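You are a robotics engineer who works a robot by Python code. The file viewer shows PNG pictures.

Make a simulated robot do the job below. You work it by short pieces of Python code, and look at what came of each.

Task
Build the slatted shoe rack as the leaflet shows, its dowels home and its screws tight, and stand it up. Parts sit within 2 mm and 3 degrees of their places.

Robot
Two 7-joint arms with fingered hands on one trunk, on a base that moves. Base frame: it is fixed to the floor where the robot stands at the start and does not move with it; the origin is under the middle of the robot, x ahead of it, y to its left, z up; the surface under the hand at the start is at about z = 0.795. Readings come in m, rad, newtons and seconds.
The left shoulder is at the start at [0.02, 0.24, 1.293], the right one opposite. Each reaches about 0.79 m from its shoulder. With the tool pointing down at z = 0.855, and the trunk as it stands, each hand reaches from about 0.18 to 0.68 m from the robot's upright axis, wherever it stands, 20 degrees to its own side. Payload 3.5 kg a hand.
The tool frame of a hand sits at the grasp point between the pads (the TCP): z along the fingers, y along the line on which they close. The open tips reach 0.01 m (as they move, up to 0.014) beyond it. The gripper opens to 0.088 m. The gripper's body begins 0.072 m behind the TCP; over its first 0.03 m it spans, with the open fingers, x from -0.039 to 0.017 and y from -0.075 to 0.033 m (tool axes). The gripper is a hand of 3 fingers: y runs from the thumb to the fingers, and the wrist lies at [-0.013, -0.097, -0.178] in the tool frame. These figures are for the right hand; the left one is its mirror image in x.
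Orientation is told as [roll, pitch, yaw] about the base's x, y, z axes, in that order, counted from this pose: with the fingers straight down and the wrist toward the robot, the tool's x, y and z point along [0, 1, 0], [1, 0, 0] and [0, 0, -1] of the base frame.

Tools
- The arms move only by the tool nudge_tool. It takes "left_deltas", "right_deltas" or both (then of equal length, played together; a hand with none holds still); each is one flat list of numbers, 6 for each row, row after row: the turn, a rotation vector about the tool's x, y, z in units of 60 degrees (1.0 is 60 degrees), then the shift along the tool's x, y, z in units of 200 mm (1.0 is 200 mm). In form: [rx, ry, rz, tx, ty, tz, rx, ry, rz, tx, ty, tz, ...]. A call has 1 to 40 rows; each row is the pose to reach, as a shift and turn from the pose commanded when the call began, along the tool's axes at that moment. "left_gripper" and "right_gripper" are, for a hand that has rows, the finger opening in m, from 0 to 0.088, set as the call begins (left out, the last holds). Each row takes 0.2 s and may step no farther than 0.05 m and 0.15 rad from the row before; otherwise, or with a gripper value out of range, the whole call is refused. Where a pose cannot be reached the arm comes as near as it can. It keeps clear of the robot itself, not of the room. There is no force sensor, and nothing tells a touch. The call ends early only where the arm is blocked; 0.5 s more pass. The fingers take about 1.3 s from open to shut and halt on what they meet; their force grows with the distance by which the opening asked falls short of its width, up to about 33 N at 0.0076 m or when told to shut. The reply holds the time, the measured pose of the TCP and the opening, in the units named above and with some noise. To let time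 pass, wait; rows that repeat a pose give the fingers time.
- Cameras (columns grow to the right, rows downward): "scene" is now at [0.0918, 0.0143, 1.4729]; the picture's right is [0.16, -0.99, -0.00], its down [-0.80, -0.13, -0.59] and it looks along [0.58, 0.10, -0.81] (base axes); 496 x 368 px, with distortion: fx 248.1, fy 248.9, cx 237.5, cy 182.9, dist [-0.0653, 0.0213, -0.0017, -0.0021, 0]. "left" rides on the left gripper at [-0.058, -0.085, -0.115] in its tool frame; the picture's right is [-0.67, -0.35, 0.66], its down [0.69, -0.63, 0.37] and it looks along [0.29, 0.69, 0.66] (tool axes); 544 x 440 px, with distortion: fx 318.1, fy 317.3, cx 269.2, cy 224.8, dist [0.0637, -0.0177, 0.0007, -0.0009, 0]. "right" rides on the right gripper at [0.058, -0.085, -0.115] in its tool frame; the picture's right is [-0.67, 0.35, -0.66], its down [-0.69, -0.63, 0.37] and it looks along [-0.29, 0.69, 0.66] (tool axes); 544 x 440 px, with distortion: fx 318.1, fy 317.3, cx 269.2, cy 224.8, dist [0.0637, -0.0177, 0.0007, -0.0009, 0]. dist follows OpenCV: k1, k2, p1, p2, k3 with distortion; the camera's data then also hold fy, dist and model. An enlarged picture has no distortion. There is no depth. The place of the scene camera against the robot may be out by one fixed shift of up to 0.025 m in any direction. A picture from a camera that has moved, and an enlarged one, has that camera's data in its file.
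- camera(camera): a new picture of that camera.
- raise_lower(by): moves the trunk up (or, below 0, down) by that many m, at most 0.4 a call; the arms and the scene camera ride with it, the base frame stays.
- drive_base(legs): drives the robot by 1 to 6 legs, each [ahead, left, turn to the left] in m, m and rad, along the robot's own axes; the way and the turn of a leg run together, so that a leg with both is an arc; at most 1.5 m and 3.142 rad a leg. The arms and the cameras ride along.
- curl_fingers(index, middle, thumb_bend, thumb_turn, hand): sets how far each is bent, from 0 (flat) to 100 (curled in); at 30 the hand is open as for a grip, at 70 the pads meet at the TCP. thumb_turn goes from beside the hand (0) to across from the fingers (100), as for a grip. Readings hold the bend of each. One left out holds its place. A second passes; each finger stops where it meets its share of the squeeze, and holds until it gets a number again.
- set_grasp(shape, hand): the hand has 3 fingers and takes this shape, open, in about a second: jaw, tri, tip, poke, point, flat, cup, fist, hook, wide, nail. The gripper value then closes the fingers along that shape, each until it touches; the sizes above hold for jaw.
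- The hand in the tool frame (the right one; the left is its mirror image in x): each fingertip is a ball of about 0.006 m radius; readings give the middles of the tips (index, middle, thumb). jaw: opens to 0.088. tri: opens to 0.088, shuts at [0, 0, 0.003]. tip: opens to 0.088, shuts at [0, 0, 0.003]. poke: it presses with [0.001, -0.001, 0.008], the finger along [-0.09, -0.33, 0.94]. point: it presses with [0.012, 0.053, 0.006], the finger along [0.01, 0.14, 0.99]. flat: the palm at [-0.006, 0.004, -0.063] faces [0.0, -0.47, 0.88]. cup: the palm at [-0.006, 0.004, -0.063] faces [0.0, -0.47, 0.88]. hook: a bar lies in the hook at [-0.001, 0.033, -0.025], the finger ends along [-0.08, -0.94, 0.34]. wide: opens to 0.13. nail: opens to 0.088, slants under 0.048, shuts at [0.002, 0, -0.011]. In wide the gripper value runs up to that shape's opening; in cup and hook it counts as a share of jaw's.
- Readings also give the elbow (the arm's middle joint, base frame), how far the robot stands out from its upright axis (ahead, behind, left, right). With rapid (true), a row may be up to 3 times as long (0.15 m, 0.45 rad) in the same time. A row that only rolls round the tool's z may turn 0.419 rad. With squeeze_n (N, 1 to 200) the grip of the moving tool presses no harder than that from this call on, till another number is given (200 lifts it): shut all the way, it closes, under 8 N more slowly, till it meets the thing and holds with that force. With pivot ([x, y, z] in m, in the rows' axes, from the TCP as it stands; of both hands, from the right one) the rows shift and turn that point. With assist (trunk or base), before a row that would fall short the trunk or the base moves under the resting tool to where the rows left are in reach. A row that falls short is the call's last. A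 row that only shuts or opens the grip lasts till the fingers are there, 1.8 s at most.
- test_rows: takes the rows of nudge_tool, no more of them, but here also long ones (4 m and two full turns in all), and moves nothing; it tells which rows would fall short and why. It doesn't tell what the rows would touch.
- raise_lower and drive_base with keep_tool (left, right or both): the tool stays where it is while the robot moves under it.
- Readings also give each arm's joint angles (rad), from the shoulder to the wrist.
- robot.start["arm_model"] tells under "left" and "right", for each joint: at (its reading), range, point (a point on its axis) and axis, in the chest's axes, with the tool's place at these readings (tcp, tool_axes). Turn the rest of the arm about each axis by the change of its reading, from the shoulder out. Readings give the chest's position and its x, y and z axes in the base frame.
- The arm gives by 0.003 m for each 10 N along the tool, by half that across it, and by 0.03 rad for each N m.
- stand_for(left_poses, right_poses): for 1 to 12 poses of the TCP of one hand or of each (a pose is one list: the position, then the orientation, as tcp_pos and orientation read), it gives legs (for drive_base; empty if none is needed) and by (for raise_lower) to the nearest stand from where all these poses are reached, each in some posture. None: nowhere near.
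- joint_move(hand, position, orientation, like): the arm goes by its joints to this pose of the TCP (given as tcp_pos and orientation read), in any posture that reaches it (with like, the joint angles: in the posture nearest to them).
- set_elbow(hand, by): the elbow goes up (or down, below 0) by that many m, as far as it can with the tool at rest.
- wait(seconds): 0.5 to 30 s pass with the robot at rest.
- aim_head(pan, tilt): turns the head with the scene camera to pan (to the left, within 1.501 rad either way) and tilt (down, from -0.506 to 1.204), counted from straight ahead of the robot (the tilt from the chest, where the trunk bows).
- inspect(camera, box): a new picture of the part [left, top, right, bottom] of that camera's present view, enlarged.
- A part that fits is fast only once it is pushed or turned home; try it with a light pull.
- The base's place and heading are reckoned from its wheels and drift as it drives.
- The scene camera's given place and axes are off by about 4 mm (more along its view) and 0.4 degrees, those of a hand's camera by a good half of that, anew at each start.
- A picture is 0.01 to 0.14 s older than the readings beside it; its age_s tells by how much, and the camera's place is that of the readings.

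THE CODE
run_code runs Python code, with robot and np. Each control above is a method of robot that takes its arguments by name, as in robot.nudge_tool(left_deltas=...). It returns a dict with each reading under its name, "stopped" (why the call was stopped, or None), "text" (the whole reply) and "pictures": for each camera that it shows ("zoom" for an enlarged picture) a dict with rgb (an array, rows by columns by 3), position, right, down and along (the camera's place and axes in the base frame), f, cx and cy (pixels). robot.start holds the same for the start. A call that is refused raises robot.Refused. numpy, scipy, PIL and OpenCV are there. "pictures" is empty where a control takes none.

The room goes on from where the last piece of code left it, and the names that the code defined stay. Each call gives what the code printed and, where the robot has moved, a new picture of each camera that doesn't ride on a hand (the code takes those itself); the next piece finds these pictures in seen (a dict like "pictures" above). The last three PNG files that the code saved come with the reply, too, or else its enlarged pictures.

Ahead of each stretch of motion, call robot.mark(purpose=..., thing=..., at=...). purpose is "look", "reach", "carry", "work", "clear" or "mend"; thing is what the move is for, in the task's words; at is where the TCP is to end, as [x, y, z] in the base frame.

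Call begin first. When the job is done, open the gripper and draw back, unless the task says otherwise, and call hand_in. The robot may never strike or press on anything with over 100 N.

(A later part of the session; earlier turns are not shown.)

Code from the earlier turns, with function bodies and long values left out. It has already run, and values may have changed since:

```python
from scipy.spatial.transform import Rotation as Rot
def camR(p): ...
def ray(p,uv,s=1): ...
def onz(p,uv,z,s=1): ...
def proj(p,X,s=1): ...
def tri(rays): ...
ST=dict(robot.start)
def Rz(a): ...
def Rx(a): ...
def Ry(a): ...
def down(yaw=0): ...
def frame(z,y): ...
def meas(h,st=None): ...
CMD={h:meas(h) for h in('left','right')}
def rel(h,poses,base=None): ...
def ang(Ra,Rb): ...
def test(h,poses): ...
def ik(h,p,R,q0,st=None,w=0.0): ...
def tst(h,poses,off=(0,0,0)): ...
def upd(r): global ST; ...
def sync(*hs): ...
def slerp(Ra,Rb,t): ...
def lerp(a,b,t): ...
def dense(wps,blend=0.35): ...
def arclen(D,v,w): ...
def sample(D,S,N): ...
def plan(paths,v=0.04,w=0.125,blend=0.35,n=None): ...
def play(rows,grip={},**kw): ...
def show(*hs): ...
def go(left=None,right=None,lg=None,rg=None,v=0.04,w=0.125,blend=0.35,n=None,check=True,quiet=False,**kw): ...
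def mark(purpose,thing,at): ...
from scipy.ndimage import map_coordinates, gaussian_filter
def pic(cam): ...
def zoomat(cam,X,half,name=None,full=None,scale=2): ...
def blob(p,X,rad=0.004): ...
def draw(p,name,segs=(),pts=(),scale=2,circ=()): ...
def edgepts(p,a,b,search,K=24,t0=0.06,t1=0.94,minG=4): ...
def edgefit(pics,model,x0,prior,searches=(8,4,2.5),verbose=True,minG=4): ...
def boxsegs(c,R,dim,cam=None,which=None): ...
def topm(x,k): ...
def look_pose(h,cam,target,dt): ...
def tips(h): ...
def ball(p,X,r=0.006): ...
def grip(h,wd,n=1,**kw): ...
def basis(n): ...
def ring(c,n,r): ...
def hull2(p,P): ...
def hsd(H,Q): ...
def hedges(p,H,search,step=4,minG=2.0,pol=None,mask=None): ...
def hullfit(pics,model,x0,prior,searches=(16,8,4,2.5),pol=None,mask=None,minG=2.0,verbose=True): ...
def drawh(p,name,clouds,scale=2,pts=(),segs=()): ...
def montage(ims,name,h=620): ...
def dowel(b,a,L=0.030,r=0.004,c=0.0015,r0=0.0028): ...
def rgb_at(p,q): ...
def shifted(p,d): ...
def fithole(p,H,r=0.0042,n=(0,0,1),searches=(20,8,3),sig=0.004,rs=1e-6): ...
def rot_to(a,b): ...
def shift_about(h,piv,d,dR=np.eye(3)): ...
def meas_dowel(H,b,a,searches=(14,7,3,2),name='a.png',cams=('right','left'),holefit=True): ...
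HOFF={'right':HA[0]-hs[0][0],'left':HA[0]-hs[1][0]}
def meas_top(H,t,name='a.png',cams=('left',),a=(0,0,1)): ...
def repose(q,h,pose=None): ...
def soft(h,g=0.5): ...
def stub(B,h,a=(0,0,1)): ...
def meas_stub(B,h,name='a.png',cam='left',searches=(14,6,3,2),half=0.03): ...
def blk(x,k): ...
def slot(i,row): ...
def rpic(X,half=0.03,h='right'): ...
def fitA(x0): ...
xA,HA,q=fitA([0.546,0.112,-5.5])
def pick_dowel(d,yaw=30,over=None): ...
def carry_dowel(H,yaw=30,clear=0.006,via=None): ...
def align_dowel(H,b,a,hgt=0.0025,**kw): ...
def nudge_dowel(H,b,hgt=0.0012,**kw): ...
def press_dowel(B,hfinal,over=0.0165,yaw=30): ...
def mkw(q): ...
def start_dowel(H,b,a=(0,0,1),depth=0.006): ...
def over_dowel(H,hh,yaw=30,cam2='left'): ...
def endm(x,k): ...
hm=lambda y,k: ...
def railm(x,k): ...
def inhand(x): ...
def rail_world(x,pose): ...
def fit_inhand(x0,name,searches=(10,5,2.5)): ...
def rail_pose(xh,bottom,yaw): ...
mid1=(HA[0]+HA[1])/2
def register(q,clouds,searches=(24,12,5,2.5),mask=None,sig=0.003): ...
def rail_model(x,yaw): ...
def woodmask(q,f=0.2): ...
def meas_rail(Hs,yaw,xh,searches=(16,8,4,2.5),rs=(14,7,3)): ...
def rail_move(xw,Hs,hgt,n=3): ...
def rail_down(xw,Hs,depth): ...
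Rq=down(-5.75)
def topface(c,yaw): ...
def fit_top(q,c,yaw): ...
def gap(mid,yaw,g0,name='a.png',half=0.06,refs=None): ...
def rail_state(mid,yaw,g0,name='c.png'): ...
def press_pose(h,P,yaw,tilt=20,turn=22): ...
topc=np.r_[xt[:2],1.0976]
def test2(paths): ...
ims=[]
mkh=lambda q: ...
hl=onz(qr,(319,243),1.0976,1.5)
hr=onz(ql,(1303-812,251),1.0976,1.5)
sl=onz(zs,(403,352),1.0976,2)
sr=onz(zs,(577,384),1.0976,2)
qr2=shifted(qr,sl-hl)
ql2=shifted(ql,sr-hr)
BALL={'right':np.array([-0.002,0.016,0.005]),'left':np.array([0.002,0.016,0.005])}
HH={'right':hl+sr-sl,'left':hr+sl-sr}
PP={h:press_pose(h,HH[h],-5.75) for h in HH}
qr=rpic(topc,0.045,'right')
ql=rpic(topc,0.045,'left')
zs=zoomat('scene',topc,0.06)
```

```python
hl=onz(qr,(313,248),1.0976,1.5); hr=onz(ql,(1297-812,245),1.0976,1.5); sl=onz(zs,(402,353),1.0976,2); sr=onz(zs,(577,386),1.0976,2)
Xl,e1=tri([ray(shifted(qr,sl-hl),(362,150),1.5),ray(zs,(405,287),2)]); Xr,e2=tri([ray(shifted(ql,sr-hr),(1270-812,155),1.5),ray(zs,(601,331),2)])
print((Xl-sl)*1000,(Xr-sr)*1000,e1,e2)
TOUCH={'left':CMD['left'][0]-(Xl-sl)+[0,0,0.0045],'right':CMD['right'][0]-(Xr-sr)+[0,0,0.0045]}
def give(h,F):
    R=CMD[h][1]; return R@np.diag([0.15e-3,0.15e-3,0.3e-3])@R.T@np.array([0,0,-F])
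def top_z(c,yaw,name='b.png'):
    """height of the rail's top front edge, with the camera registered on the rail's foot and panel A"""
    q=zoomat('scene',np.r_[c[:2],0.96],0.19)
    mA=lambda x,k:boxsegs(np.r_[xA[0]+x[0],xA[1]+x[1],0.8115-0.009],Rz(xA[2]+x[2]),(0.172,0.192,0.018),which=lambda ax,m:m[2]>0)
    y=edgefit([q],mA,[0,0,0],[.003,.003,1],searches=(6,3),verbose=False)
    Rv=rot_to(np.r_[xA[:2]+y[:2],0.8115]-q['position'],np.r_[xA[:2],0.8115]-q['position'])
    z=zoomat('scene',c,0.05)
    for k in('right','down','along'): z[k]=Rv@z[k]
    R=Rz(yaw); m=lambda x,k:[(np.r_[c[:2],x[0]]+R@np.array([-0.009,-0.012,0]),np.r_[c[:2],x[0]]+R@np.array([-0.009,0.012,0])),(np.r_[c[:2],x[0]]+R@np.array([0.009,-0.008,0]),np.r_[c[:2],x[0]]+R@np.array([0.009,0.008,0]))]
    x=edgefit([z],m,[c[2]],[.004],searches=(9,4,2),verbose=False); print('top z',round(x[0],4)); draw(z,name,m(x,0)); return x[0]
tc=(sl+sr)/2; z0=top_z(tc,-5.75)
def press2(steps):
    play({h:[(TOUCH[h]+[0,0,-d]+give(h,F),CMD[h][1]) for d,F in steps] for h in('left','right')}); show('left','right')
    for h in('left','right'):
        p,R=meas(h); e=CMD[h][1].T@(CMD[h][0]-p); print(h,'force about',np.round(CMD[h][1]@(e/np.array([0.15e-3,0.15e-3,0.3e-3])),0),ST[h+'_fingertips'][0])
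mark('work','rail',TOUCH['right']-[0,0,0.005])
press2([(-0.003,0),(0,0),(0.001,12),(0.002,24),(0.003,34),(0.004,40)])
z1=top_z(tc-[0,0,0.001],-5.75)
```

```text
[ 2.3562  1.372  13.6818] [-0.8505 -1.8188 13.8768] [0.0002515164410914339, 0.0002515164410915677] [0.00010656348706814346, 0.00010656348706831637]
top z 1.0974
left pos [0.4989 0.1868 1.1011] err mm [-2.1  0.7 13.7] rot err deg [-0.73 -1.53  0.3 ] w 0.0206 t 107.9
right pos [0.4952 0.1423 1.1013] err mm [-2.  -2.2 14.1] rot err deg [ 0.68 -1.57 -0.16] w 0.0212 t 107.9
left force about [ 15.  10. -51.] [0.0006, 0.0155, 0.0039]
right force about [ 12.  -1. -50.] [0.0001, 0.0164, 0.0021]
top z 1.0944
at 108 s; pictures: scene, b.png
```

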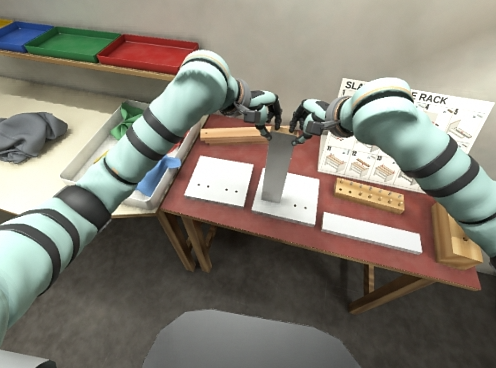

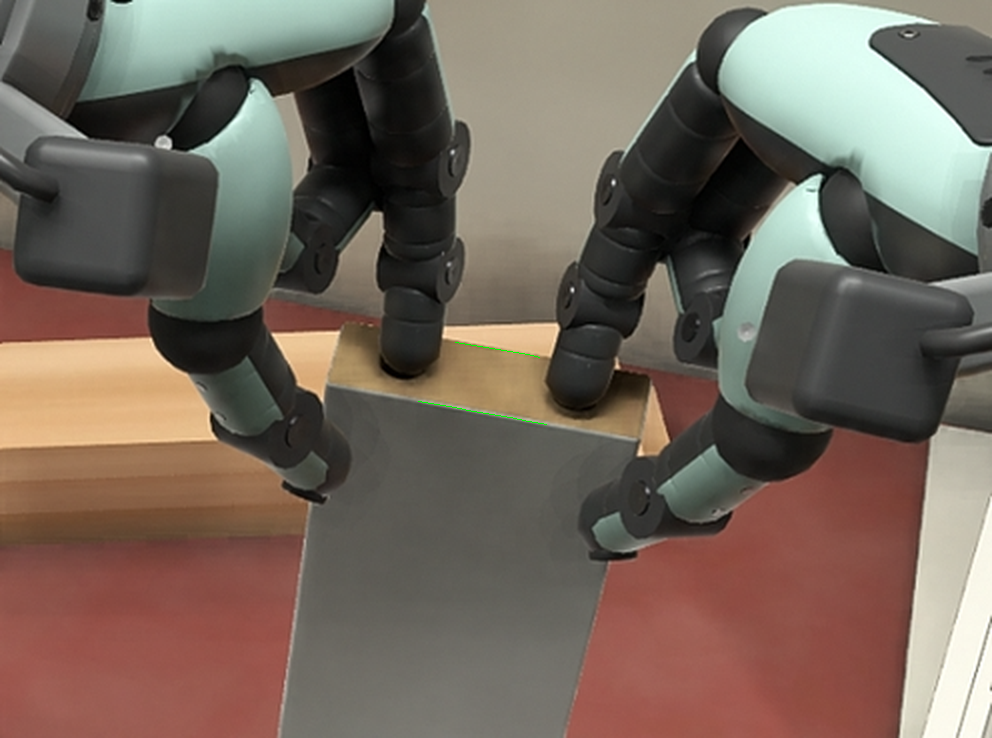

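```python
print(ST['chest position'],ST['chest axes'])
press2([(0.005,42),(0.0057,44)])
z2=top_z(tc-[0,0,0.004],-5.75)
zf=zoomat('scene',mid1,0.03,'c.png')
```

```text
[-0.0285, 0.1664, 1.2921] [[0.9998, 0.003, -0.0182], [-0.003, 1.0, 0.0001], [0.0182, -0.0001, 0.9998]]
left pos [0.499  0.1868 1.1001] err mm [-1.9  0.8 15.5] rot err deg [-0.93 -1.68  0.29] w 0.0205 t 108.8
right pos [0.4945 0.1429 1.1003] err mm [-2.7 -1.8 15.9] rot err deg [ 0.65 -1.88 -0.35] w 0.0173 t 108.8
left force about [ 15.  11. -57.] [0.0006, 0.0155, 0.0039]
right force about [ 16.  -6. -57.] [0.0001, 0.016, 0.0045]
top z 1.0934
at 109 s; pictures: scene, b.png, c.png
```

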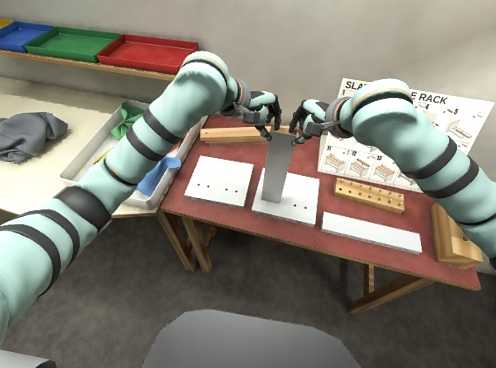

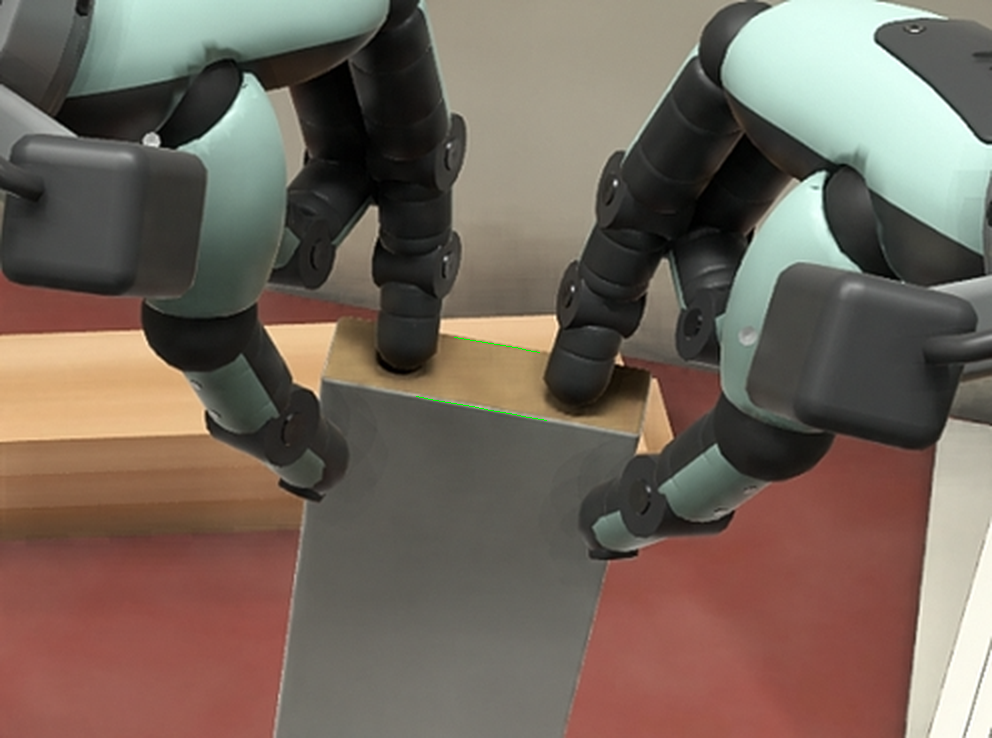

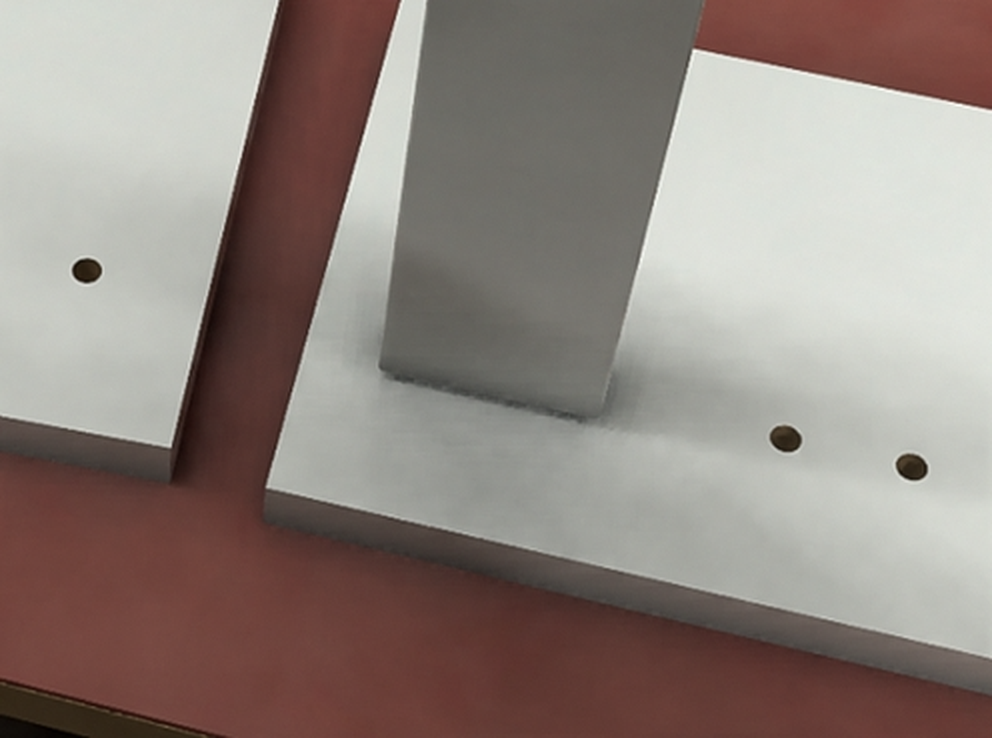

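```python
press2([(0.0066,45.5),(0.0072,47)])
z3=top_z(tc-[0,0,0.005],-5.75)
zf=zoomat('scene',mid1,0.03,'c.png'); print(ST['chest position'],ST['chest axes'])
```

```text
left pos [0.4994 0.1866 1.0996] err mm [-1.5  0.8 17.4] rot err deg [-1.13 -1.84  0.33] w 0.0181 t 109.7
right pos [0.4932 0.1423 1.0997] err mm [-4.  -2.5 17.7] rot err deg [ 0.68 -1.99 -0.35] w 0.0213 t 109.7
left force about [ 12.  13. -64.] [-0.0001, 0.0149, 0.0051]
right force about [ 25.  -3. -63.] [-0.0003, 0.0167, 0.0035]
top z 1.0926
[-0.0289, 0.166, 1.2927] [[0.9998, 0.003, -0.0171], [-0.003, 1.0, 0.0001], [0.0171, -0.0001, 0.9999]]
at 110 s; pictures: scene, b.png, c.png
```

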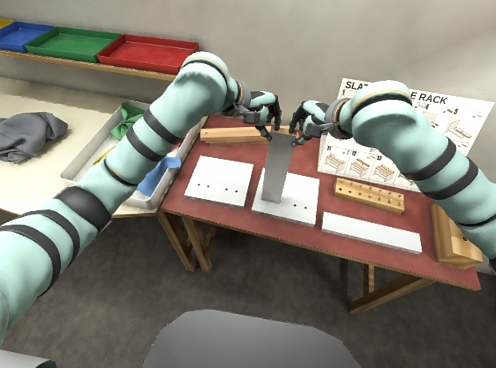

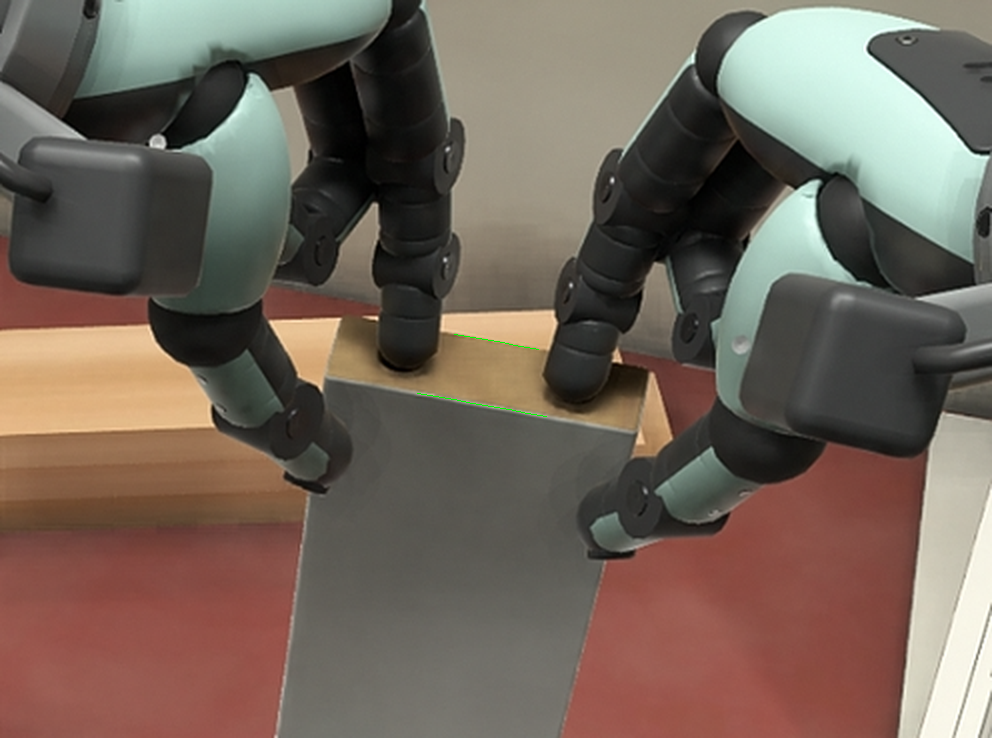

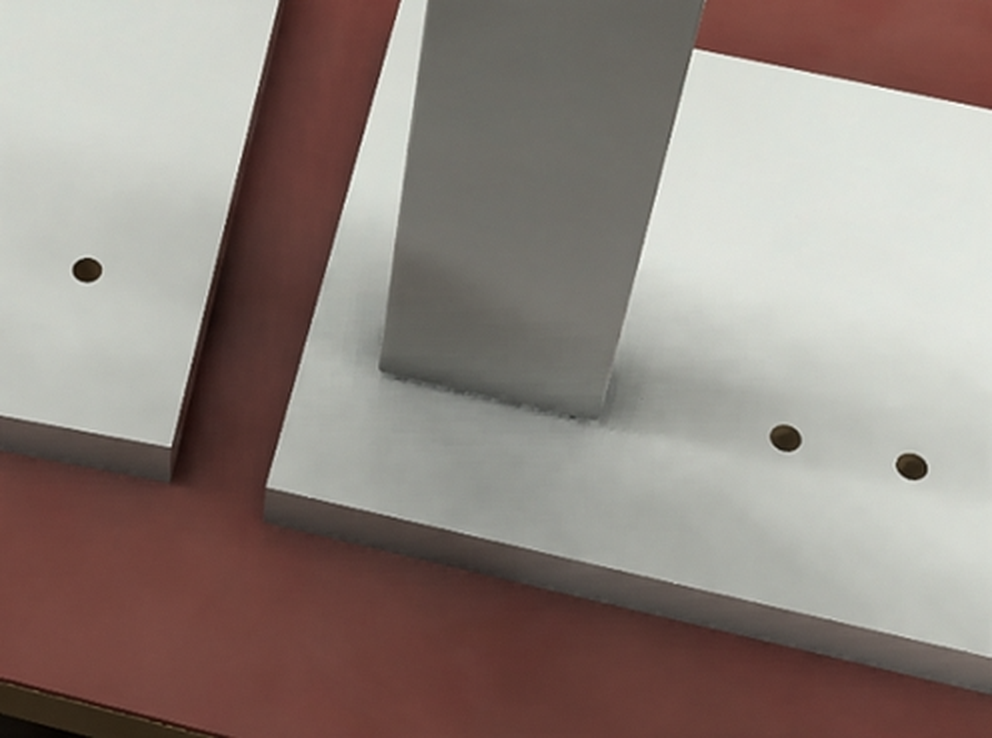

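```python
def foot_gap(mid,yaw,refs,name='a.png'):
    q=zoomat('scene',mid,0.03)
    ex=Rz(yaw)@np.array([1.,0,0]); ey=Rz(yaw)@np.array([0,1.,0]); c=np.r_[xA[:2],0.8115]
    C=camR(q); mA=lambda x,k:[(a-C[:,:2]@x,b-C[:,:2]@x) for a,b in boxsegs(c-[0,0,0.009],Rz(xA[2]),(0.172,0.192,0.018),which=lambda ax,m:m[2]>0)]
    y=edgefit([q],mA,[0,0],[.003,.003],searches=(8,3)); q=shifted(q,C[:,:2]@y)
    img=gaussian_filter(q['rgb'].astype(float).mean(2),0.5); zs_=np.arange(-0.004,0.0061,0.0005)
    for s0,s1 in((0.005,0.025),(-0.025,-0.005)):
        pr=[]
        for z in zs_:
            U=proj(q,[mid-ex*0.009+ey*s+[0,0,z] for s in np.linspace(s0,s1,30)]); pr.append(map_coordinates(img,[U[:,1],U[:,0]],order=1).mean())
        print(np.round(pr).astype(int))
    print(zs_*1000)
    draw(q,name,[(mid-ex*0.009+ey*0.045,mid-ex*0.009+ey*0.03),(mid-ex*0.009-ey*0.045,mid-ex*0.009-ey*0.03)],scale=3)
foot_gap(mid1,-5.75,None)
```

```text
0/1:n24 +0.0 0/2:n24 +0.2 0/3:n11 -0.3
[135 133 131 127 122 115 106  97  90  85  81  78  75  74  75  76  77  79  81  82  84]
[137 135 132 129 123 117 109 102  95  90  87  86  85  86  88  89  91  92  94  96  97]
[-4.  -3.5 -3.  -2.5 -2.  -1.5 -1.  -0.5  0.   0.5  1.   1.5  2.   2.5  3.   3.5  4.   4.5  5.   5.5  6. ]
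at 110 s; pictures: a.png
```

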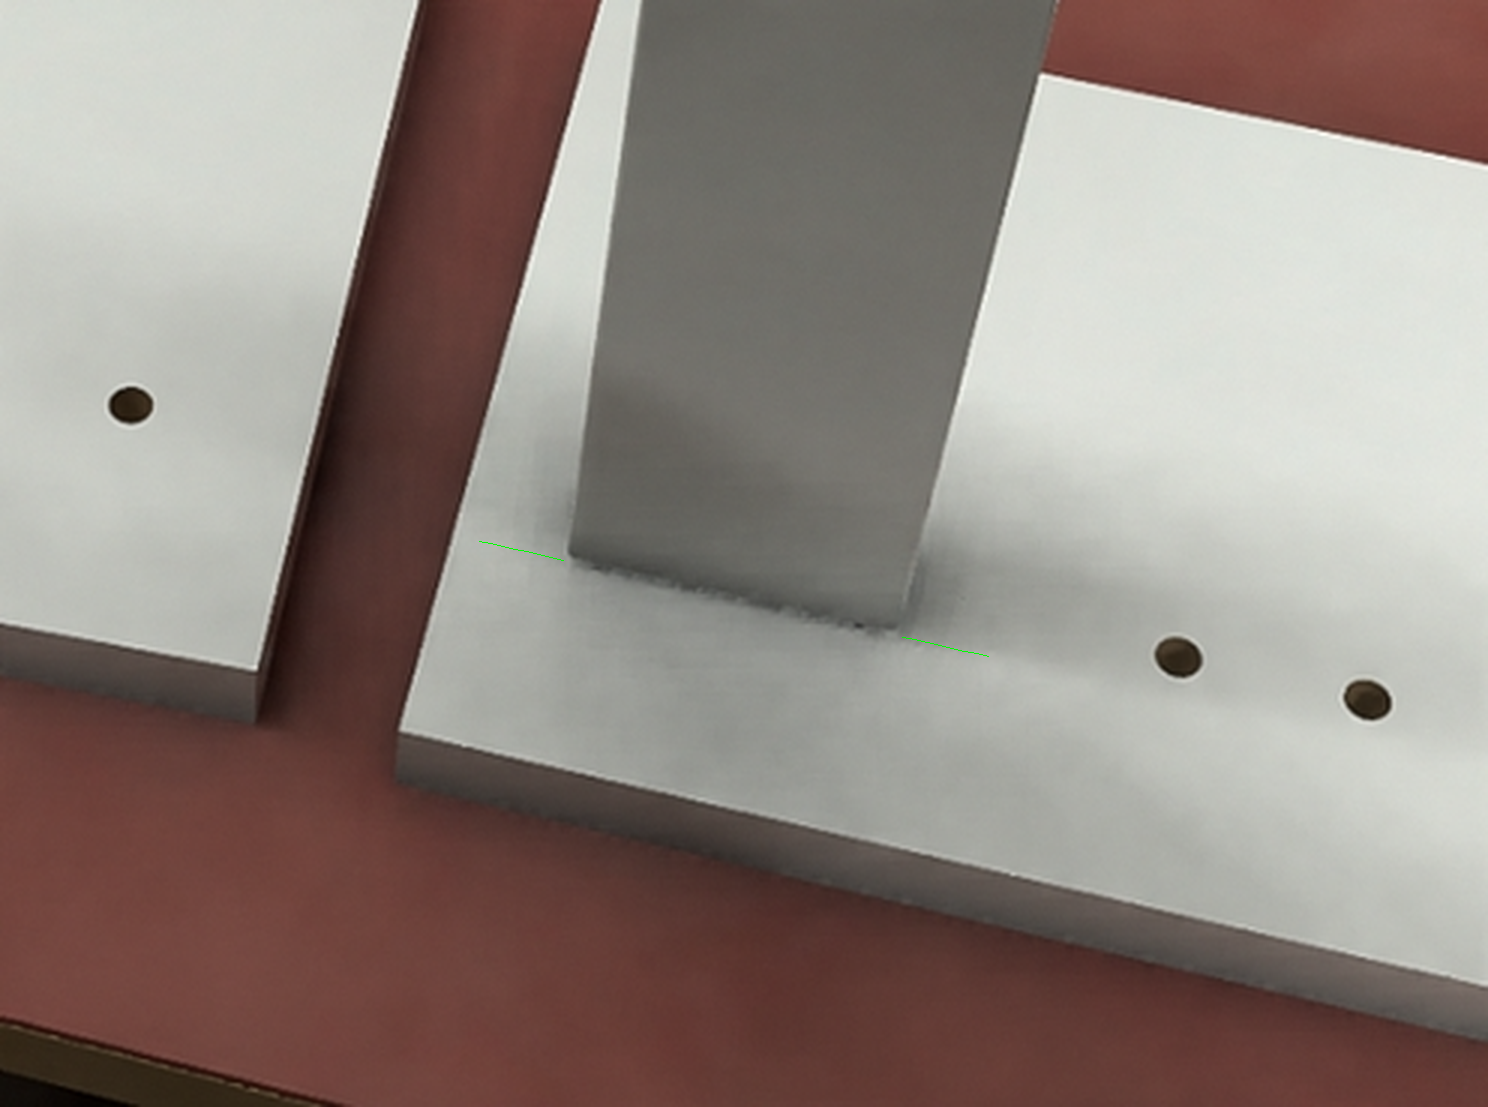

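```python
press2([(0.005,35),(0.004,20),(0.002,5),(0.0,0)])
z4=top_z(tc-[0,0,0.004],-5.75); foot_gap(mid1,-5.75,None); print(ST['chest position'],ST['chest axes'])
qr=rpic(topc,0.045,'right'); ql=rpic(topc,0.045,'left')
montage([draw(q,None,scale=1.5) for q in(qr,ql)],'c.png',h=660)
```

```text
left pos [0.5032 0.1863 1.1013] err mm [ 2.1 -1.8 -1.4] rot err deg [-0.07 -0.06 -0.11] w 0.0182 t 111.4
right pos [0.4969 0.1437 1.1029] err mm [-0.1  1.1  0.4] rot err deg [0.02 0.03 0.03] w 0.0194 t 111.4
left force about [-14.  10.   4.] [-0.0001, 0.0149, 0.0051]
right force about [ 1. -7. -3.] [0.0001, 0.0157, 0.0041]
top z 1.0942
0/1:n23 -0.0 0/2:n23 +0.0 0/3:n11 -0.2
[133 131 129 125 120 113 106  99  93  89  84  79  75  72  72  74  75  77  79  80  82]
[132 130 127 123 117 111 105  99  94  90  86  84  83  84  85  86  88  89  90  92  93]
[-4.  -3.5 -3.  -2.5 -2.  -1.5 -1.  -0.5  0.   0.5  1.   1.5  2.   2.5  3.   3.5  4.   4.5  5.   5.5  6. ]
[-0.0197, 0.1652, 1.2919] [[0.9997, 0.003, -0.0247], [-0.003, 1.0, 0.0001], [0.0247, 0.0, 0.9997]]
at 111 s; pictures: scene, b.png, a.png, c.png
```

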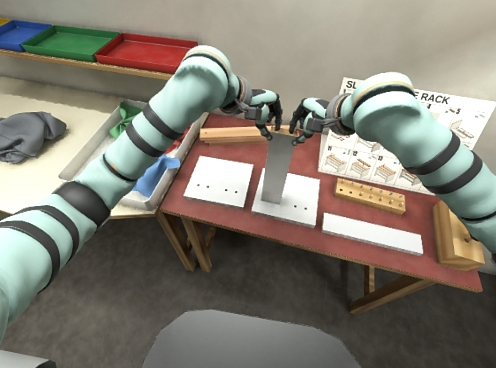

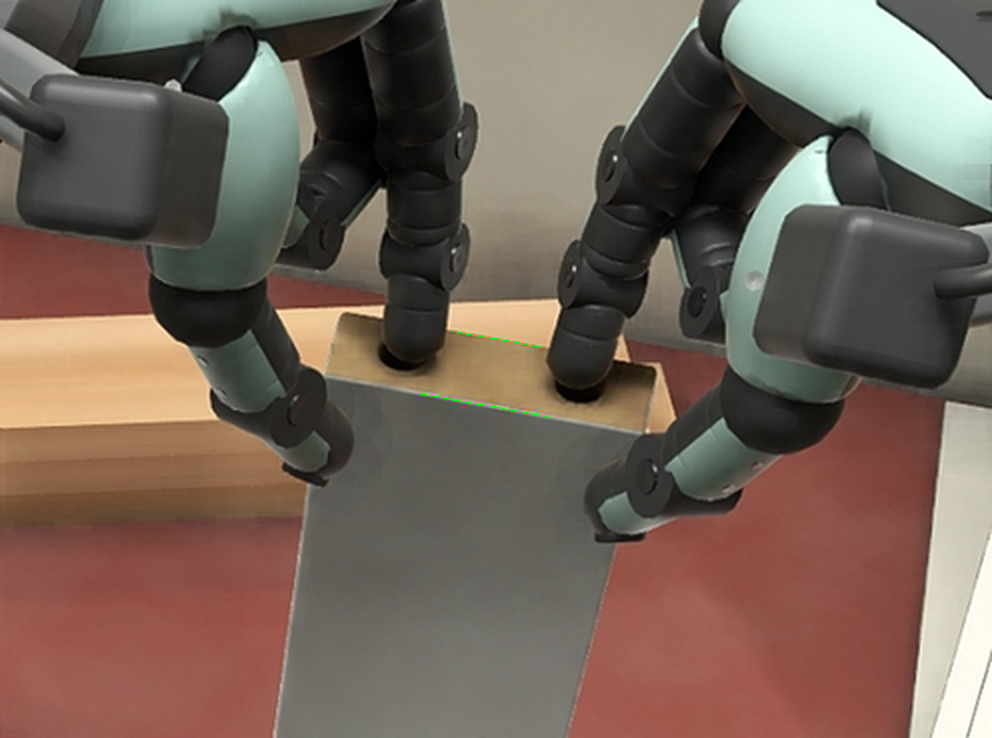

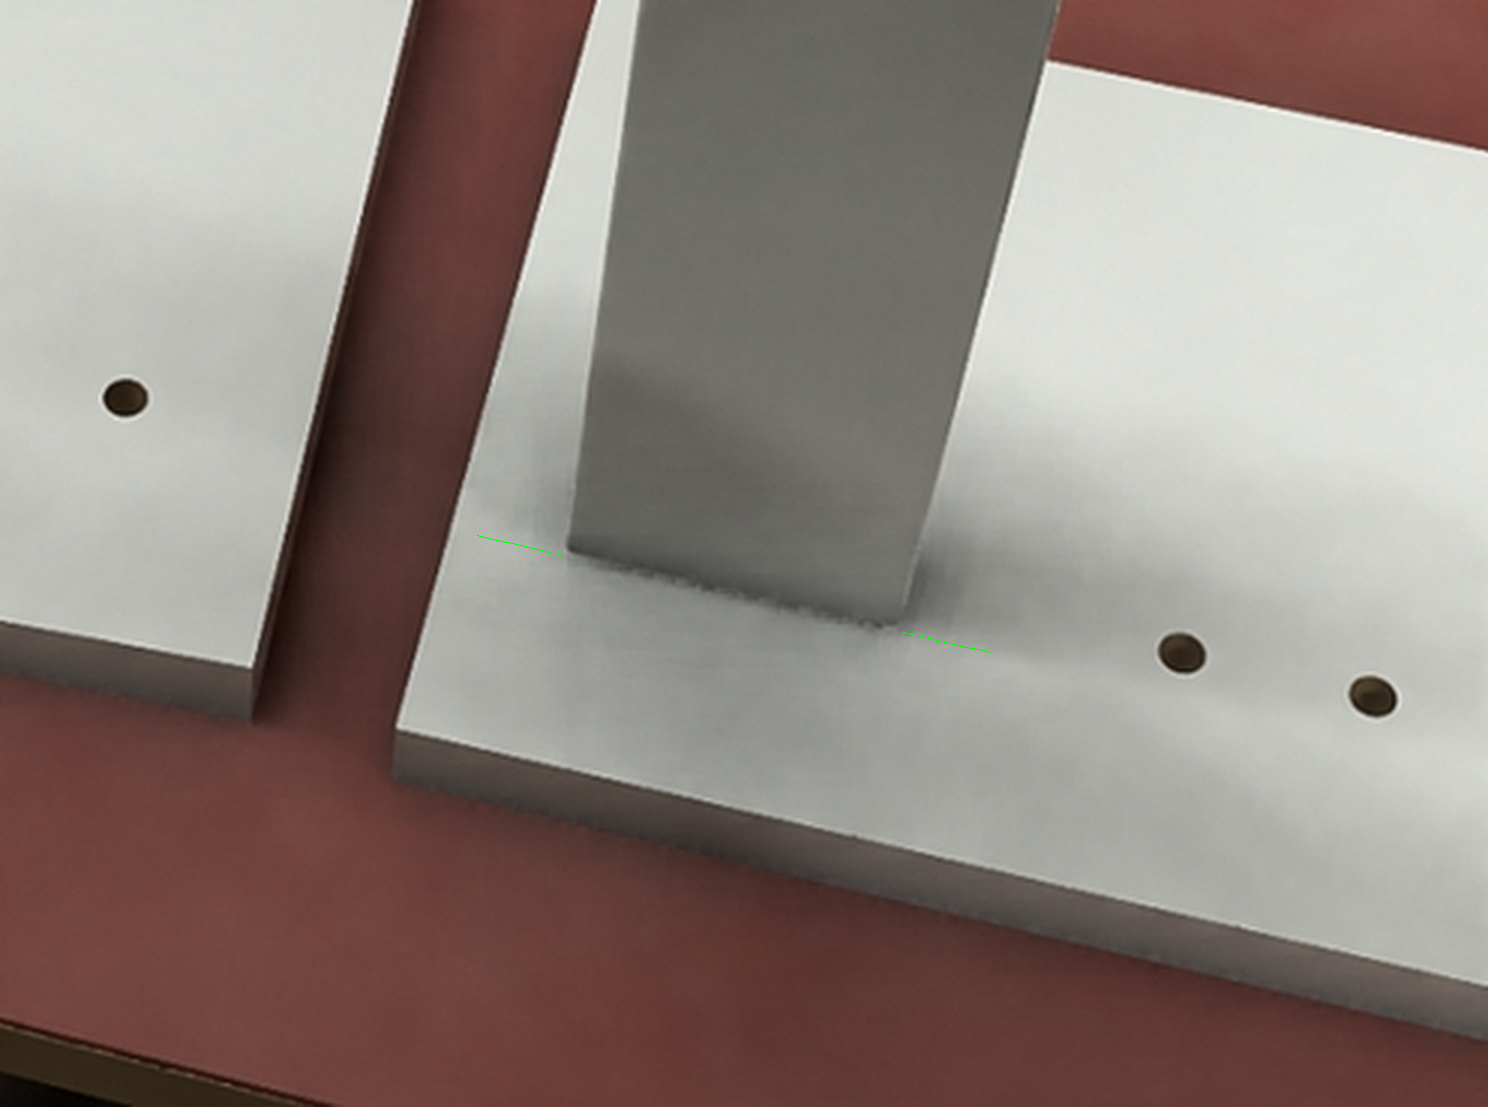

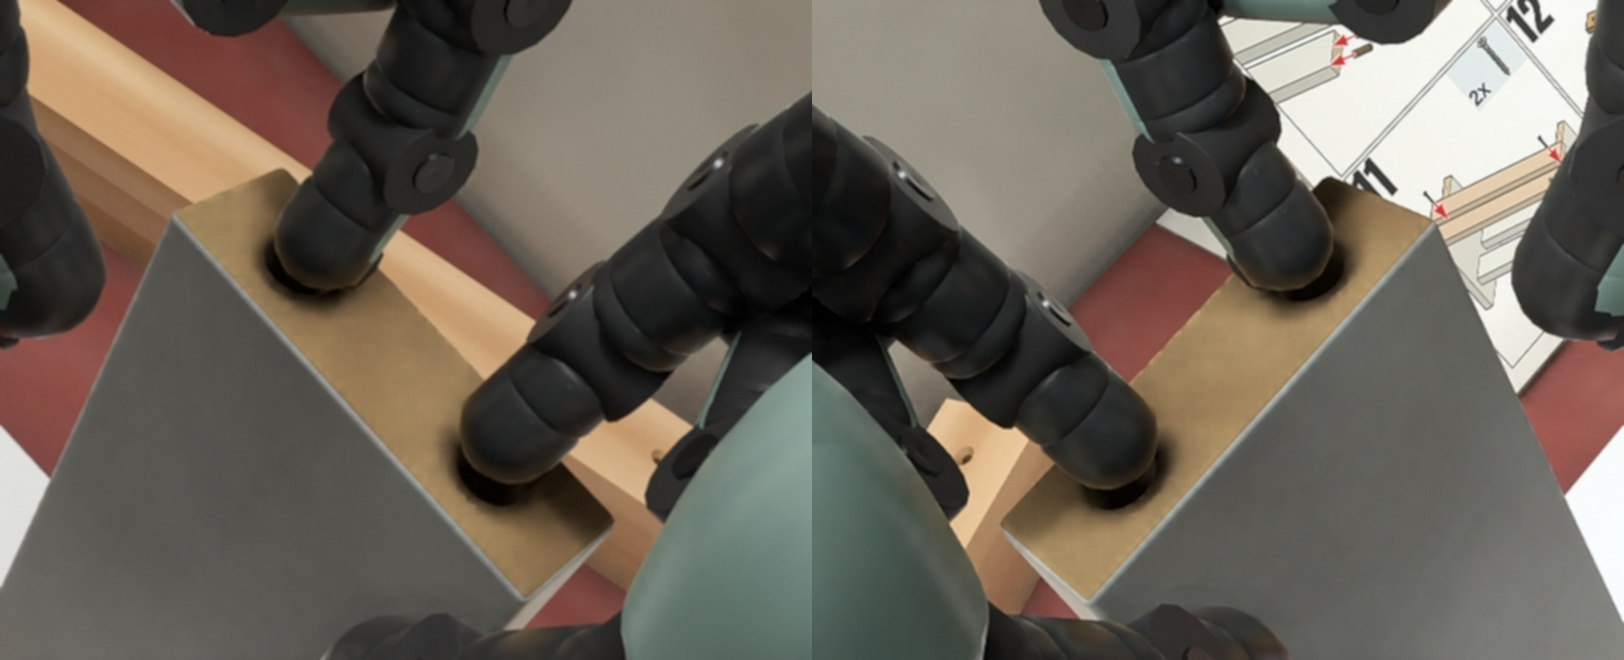

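```python
exA=Rz(-5.75)@np.array([1.,0,0])
def press2(steps):
    play({h:[(TOUCH[h]+[0,0,-s[0]]+give(h,s[1])+exA*(s[2] if len(s)>2 else 0),CMD[h][1]) for s in steps] for h in('left','right')}); show('left','right')
press2([(0.003,12,0),(0.0045,28,0),(0.0052,37,0.0),(0.0052,38,0.001),(0.0052,38,0.002),(0.0052,38,0.003),(0.0052,38,0.004)])
z5=top_z(tc-[0,0,0.004],-5.75); foot_gap(mid1,-5.75,None)
```

```text
left pos [0.5012 0.1865 1.0988] err mm [-3.7  0.7 12. ] rot err deg [-0.99 -1.27 -0.09] w 0.0183 t 113.4
right pos [0.4982 0.1454 1.0999] err mm [-3.   1.4 13.3] rot err deg [ 0.59 -1.42  0.  ] w 0.0216 t 113.4
top z 1.0937
0/1:n23 -0.0 0/2:n24 +0.0 0/3:n11 -0.2
[133 131 129 124 118 111 103  96  91  87  83  78  75  73  73  75  76  78  80  81  83]
[134 132 128 124 118 112 106 100  95  90  87  85  85  85  86  88  89  90  92  93  95]
[-4.  -3.5 -3.  -2.5 -2.  -1.5 -1.  -0.5  0.   0.5  1.   1.5  2.   2.5  3.   3.5  4.   4.5  5.   5.5  6. ]
at 113 s; pictures: scene, b.png, a.png
```

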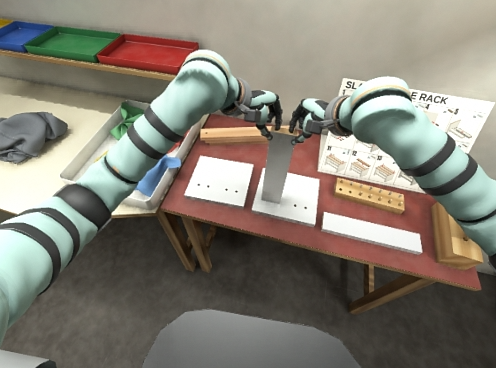

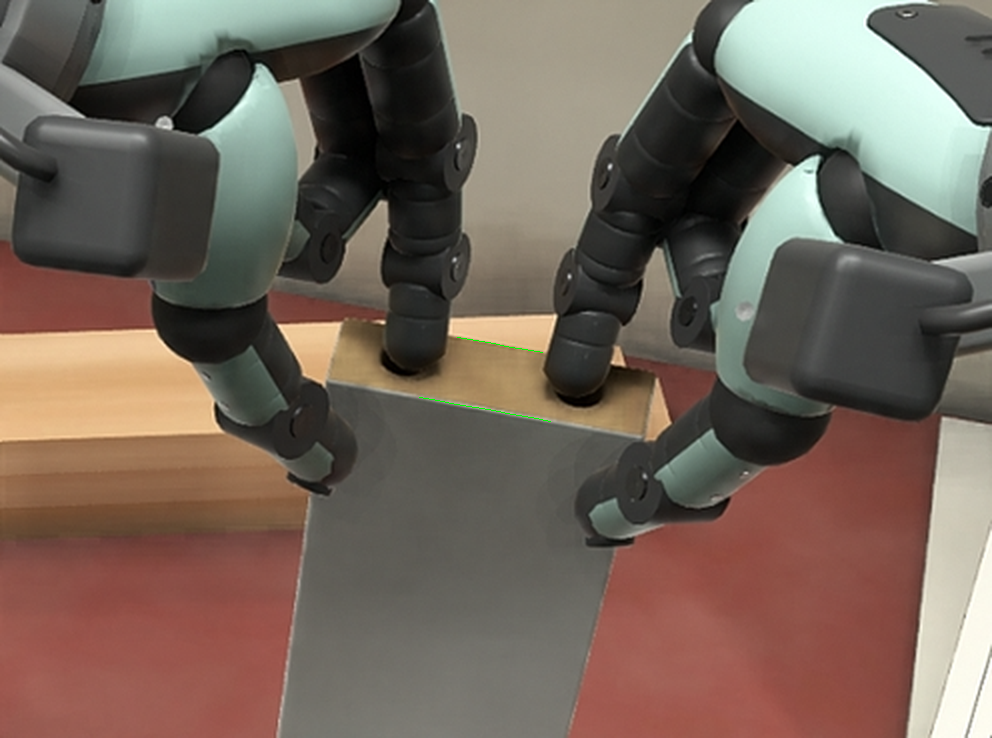

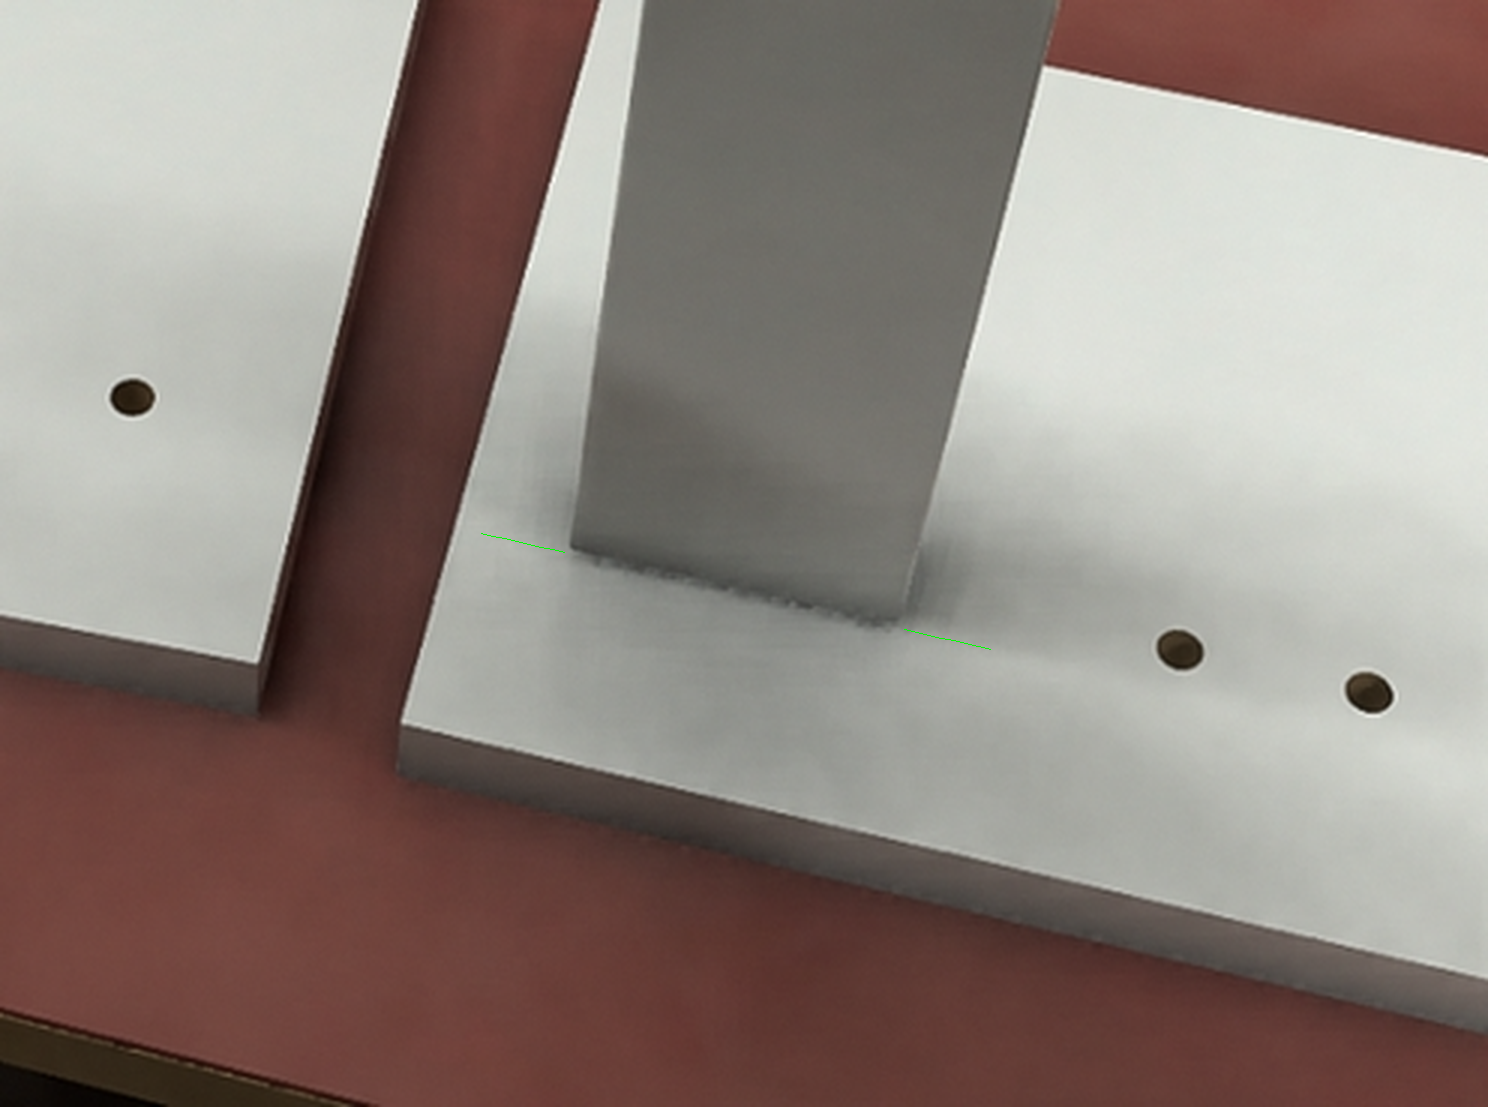

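```python
press2([(0.004,22,0.002),(0.001,5,0),(-0.004,0,0)])
LP=look_pose('left',np.array([0.405,0.41,0.925]),[0.508,0.10,0.825],[-0.127,0.706,0.823]); print(LP[0])
mark('look','rail',LP[0])
pc,Rc=CMD['left']
go(left=[(pc+[-0.015,0.05,0.02],Rc),(np.array([0.50,0.31,1.02]),slerp(Rc,LP[1],0.55)),LP],blend=0.45); soft('left',0.7)
HOFF['left']=np.zeros(3)
ql=zoomat('left',mid1+[0,-0.03,0.012],0.08,'b.png'); 
for H in HA[2:]: print(fithole(ql,H,searches=(24,10,4))[0]-H)
```

```text
left pos [0.5018 0.1866 1.1062] err mm [ 0.7 -1.5 -0.5] rot err deg [-0.04 -0.01 -0.16] w 0.0212 t 115.1
right pos [0.4979 0.1432 1.1061] err mm [ 0.9  0.6 -0.4] rot err deg [-0.07 -0.05  0.08] w 0.019 t 115.1
yaw,pitch [-64.6328 -32.2352]
[0.5145 0.3145 0.8731]
left pos [0.5155 0.3153 0.8725] err mm [ 1.   0.8 -0.6] rot err deg [ 0.09  0.15 -0.12] w 0.0212 t 117.9
  inliers [[(19, 21)]]
[0.0025 0.0009 0.    ]
  inliers [[(16, 17)]]
[0.0026 0.001  0.    ]
at 118 s; pictures: scene, b.png
```

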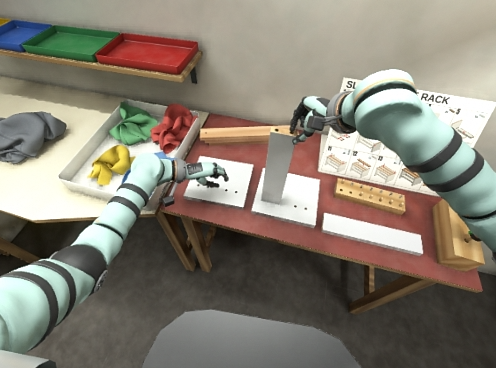

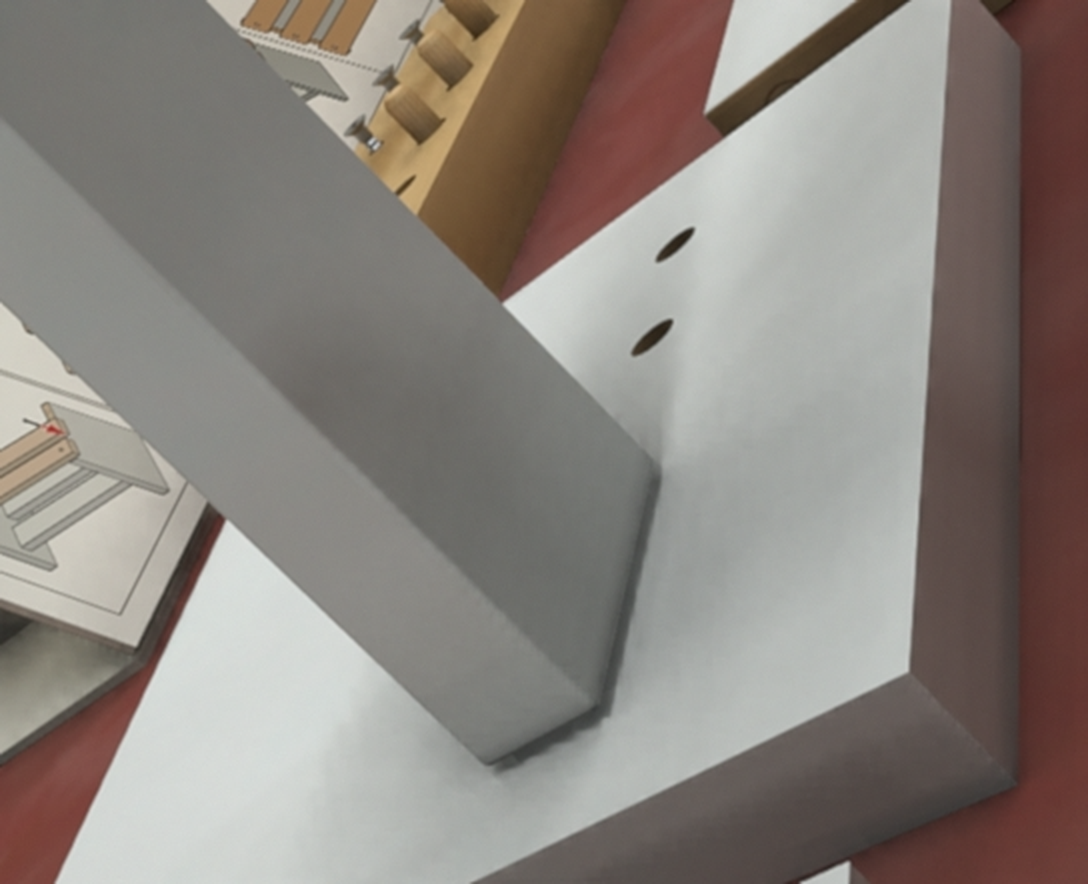

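```python
def regA(q,searches=(16,8,3),verbose=False):
    """shift and turn the camera so that panel A and its free holes fall where the model has them"""
    c=np.r_[xA[:2],0.8115-0.009]; S0=boxsegs(c,Rz(xA[2]),(0.172,0.192,0.018),cam=q['position'],which=lambda ax,m:m[2]>=0)
    S=[]
    for a,b in S0: S+=[(a+(b-a)*t,a+(b-a)*(t+0.25)) for t in(0,.25,.5,.75)] if np.linalg.norm(a-b)>0.05 else [(a,b)]
    o=q['position']
    T=lambda x,P:Rot.from_rotvec(x[3:]).apply(P-o)+o+x[:3]
    x=edgefit([q],lambda x,k:[(T(x,a),T(x,b)) for a,b in S],np.zeros(6),[.003,.003,.003,.003,.003,.003],searches=searches,verbose=verbose,minG=2)
    Ri=Rot.from_rotvec(x[3:]).inv(); q2=dict(q); q2['position']=o-Ri.apply(x[:3])
    for k in('right','down','along'): q2[k]=Ri.apply(q[k])
    return q2,S
def gap2(mid,yaw,g0,name='a.png',half=0.08):
    q,S=regA(zoomat('left',mid+[-0.005,-0.01,0.008],half))
    m=lambda x,k:boxsegs(mid+[x[0],x[1],x[2]+0.025],Rz(yaw),(0.018,0.058,0.05),cam=q['position'],which=lambda ax,m:m[2]<=0)
    x=edgefit([q],m,[0,0,g0],[.0005,1e-5,.003],searches=(7,3,2),minG=1.5); print('gap mm',np.round(x*1000,2))
    drawh(q,name,[ring(H,[0,0,1],0.004) for H in HA[2:]],segs=m(x,0)+S,scale=2.5); return x[2]
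gp=gap2(mid1,-5.75,0.002)
zoomat('left',mid1+[-0.009,0.029,0.002],0.02,'b.png');
```

```text
0/0:n24 -0.1 0/1:n24 -0.1 0/2:n24 +1.0 0/3:n24 -0.0 0/4:n24 -0.4
gap mm [-0.4  -0.   -0.07]
at 118 s; pictures: a.png, b.png
```

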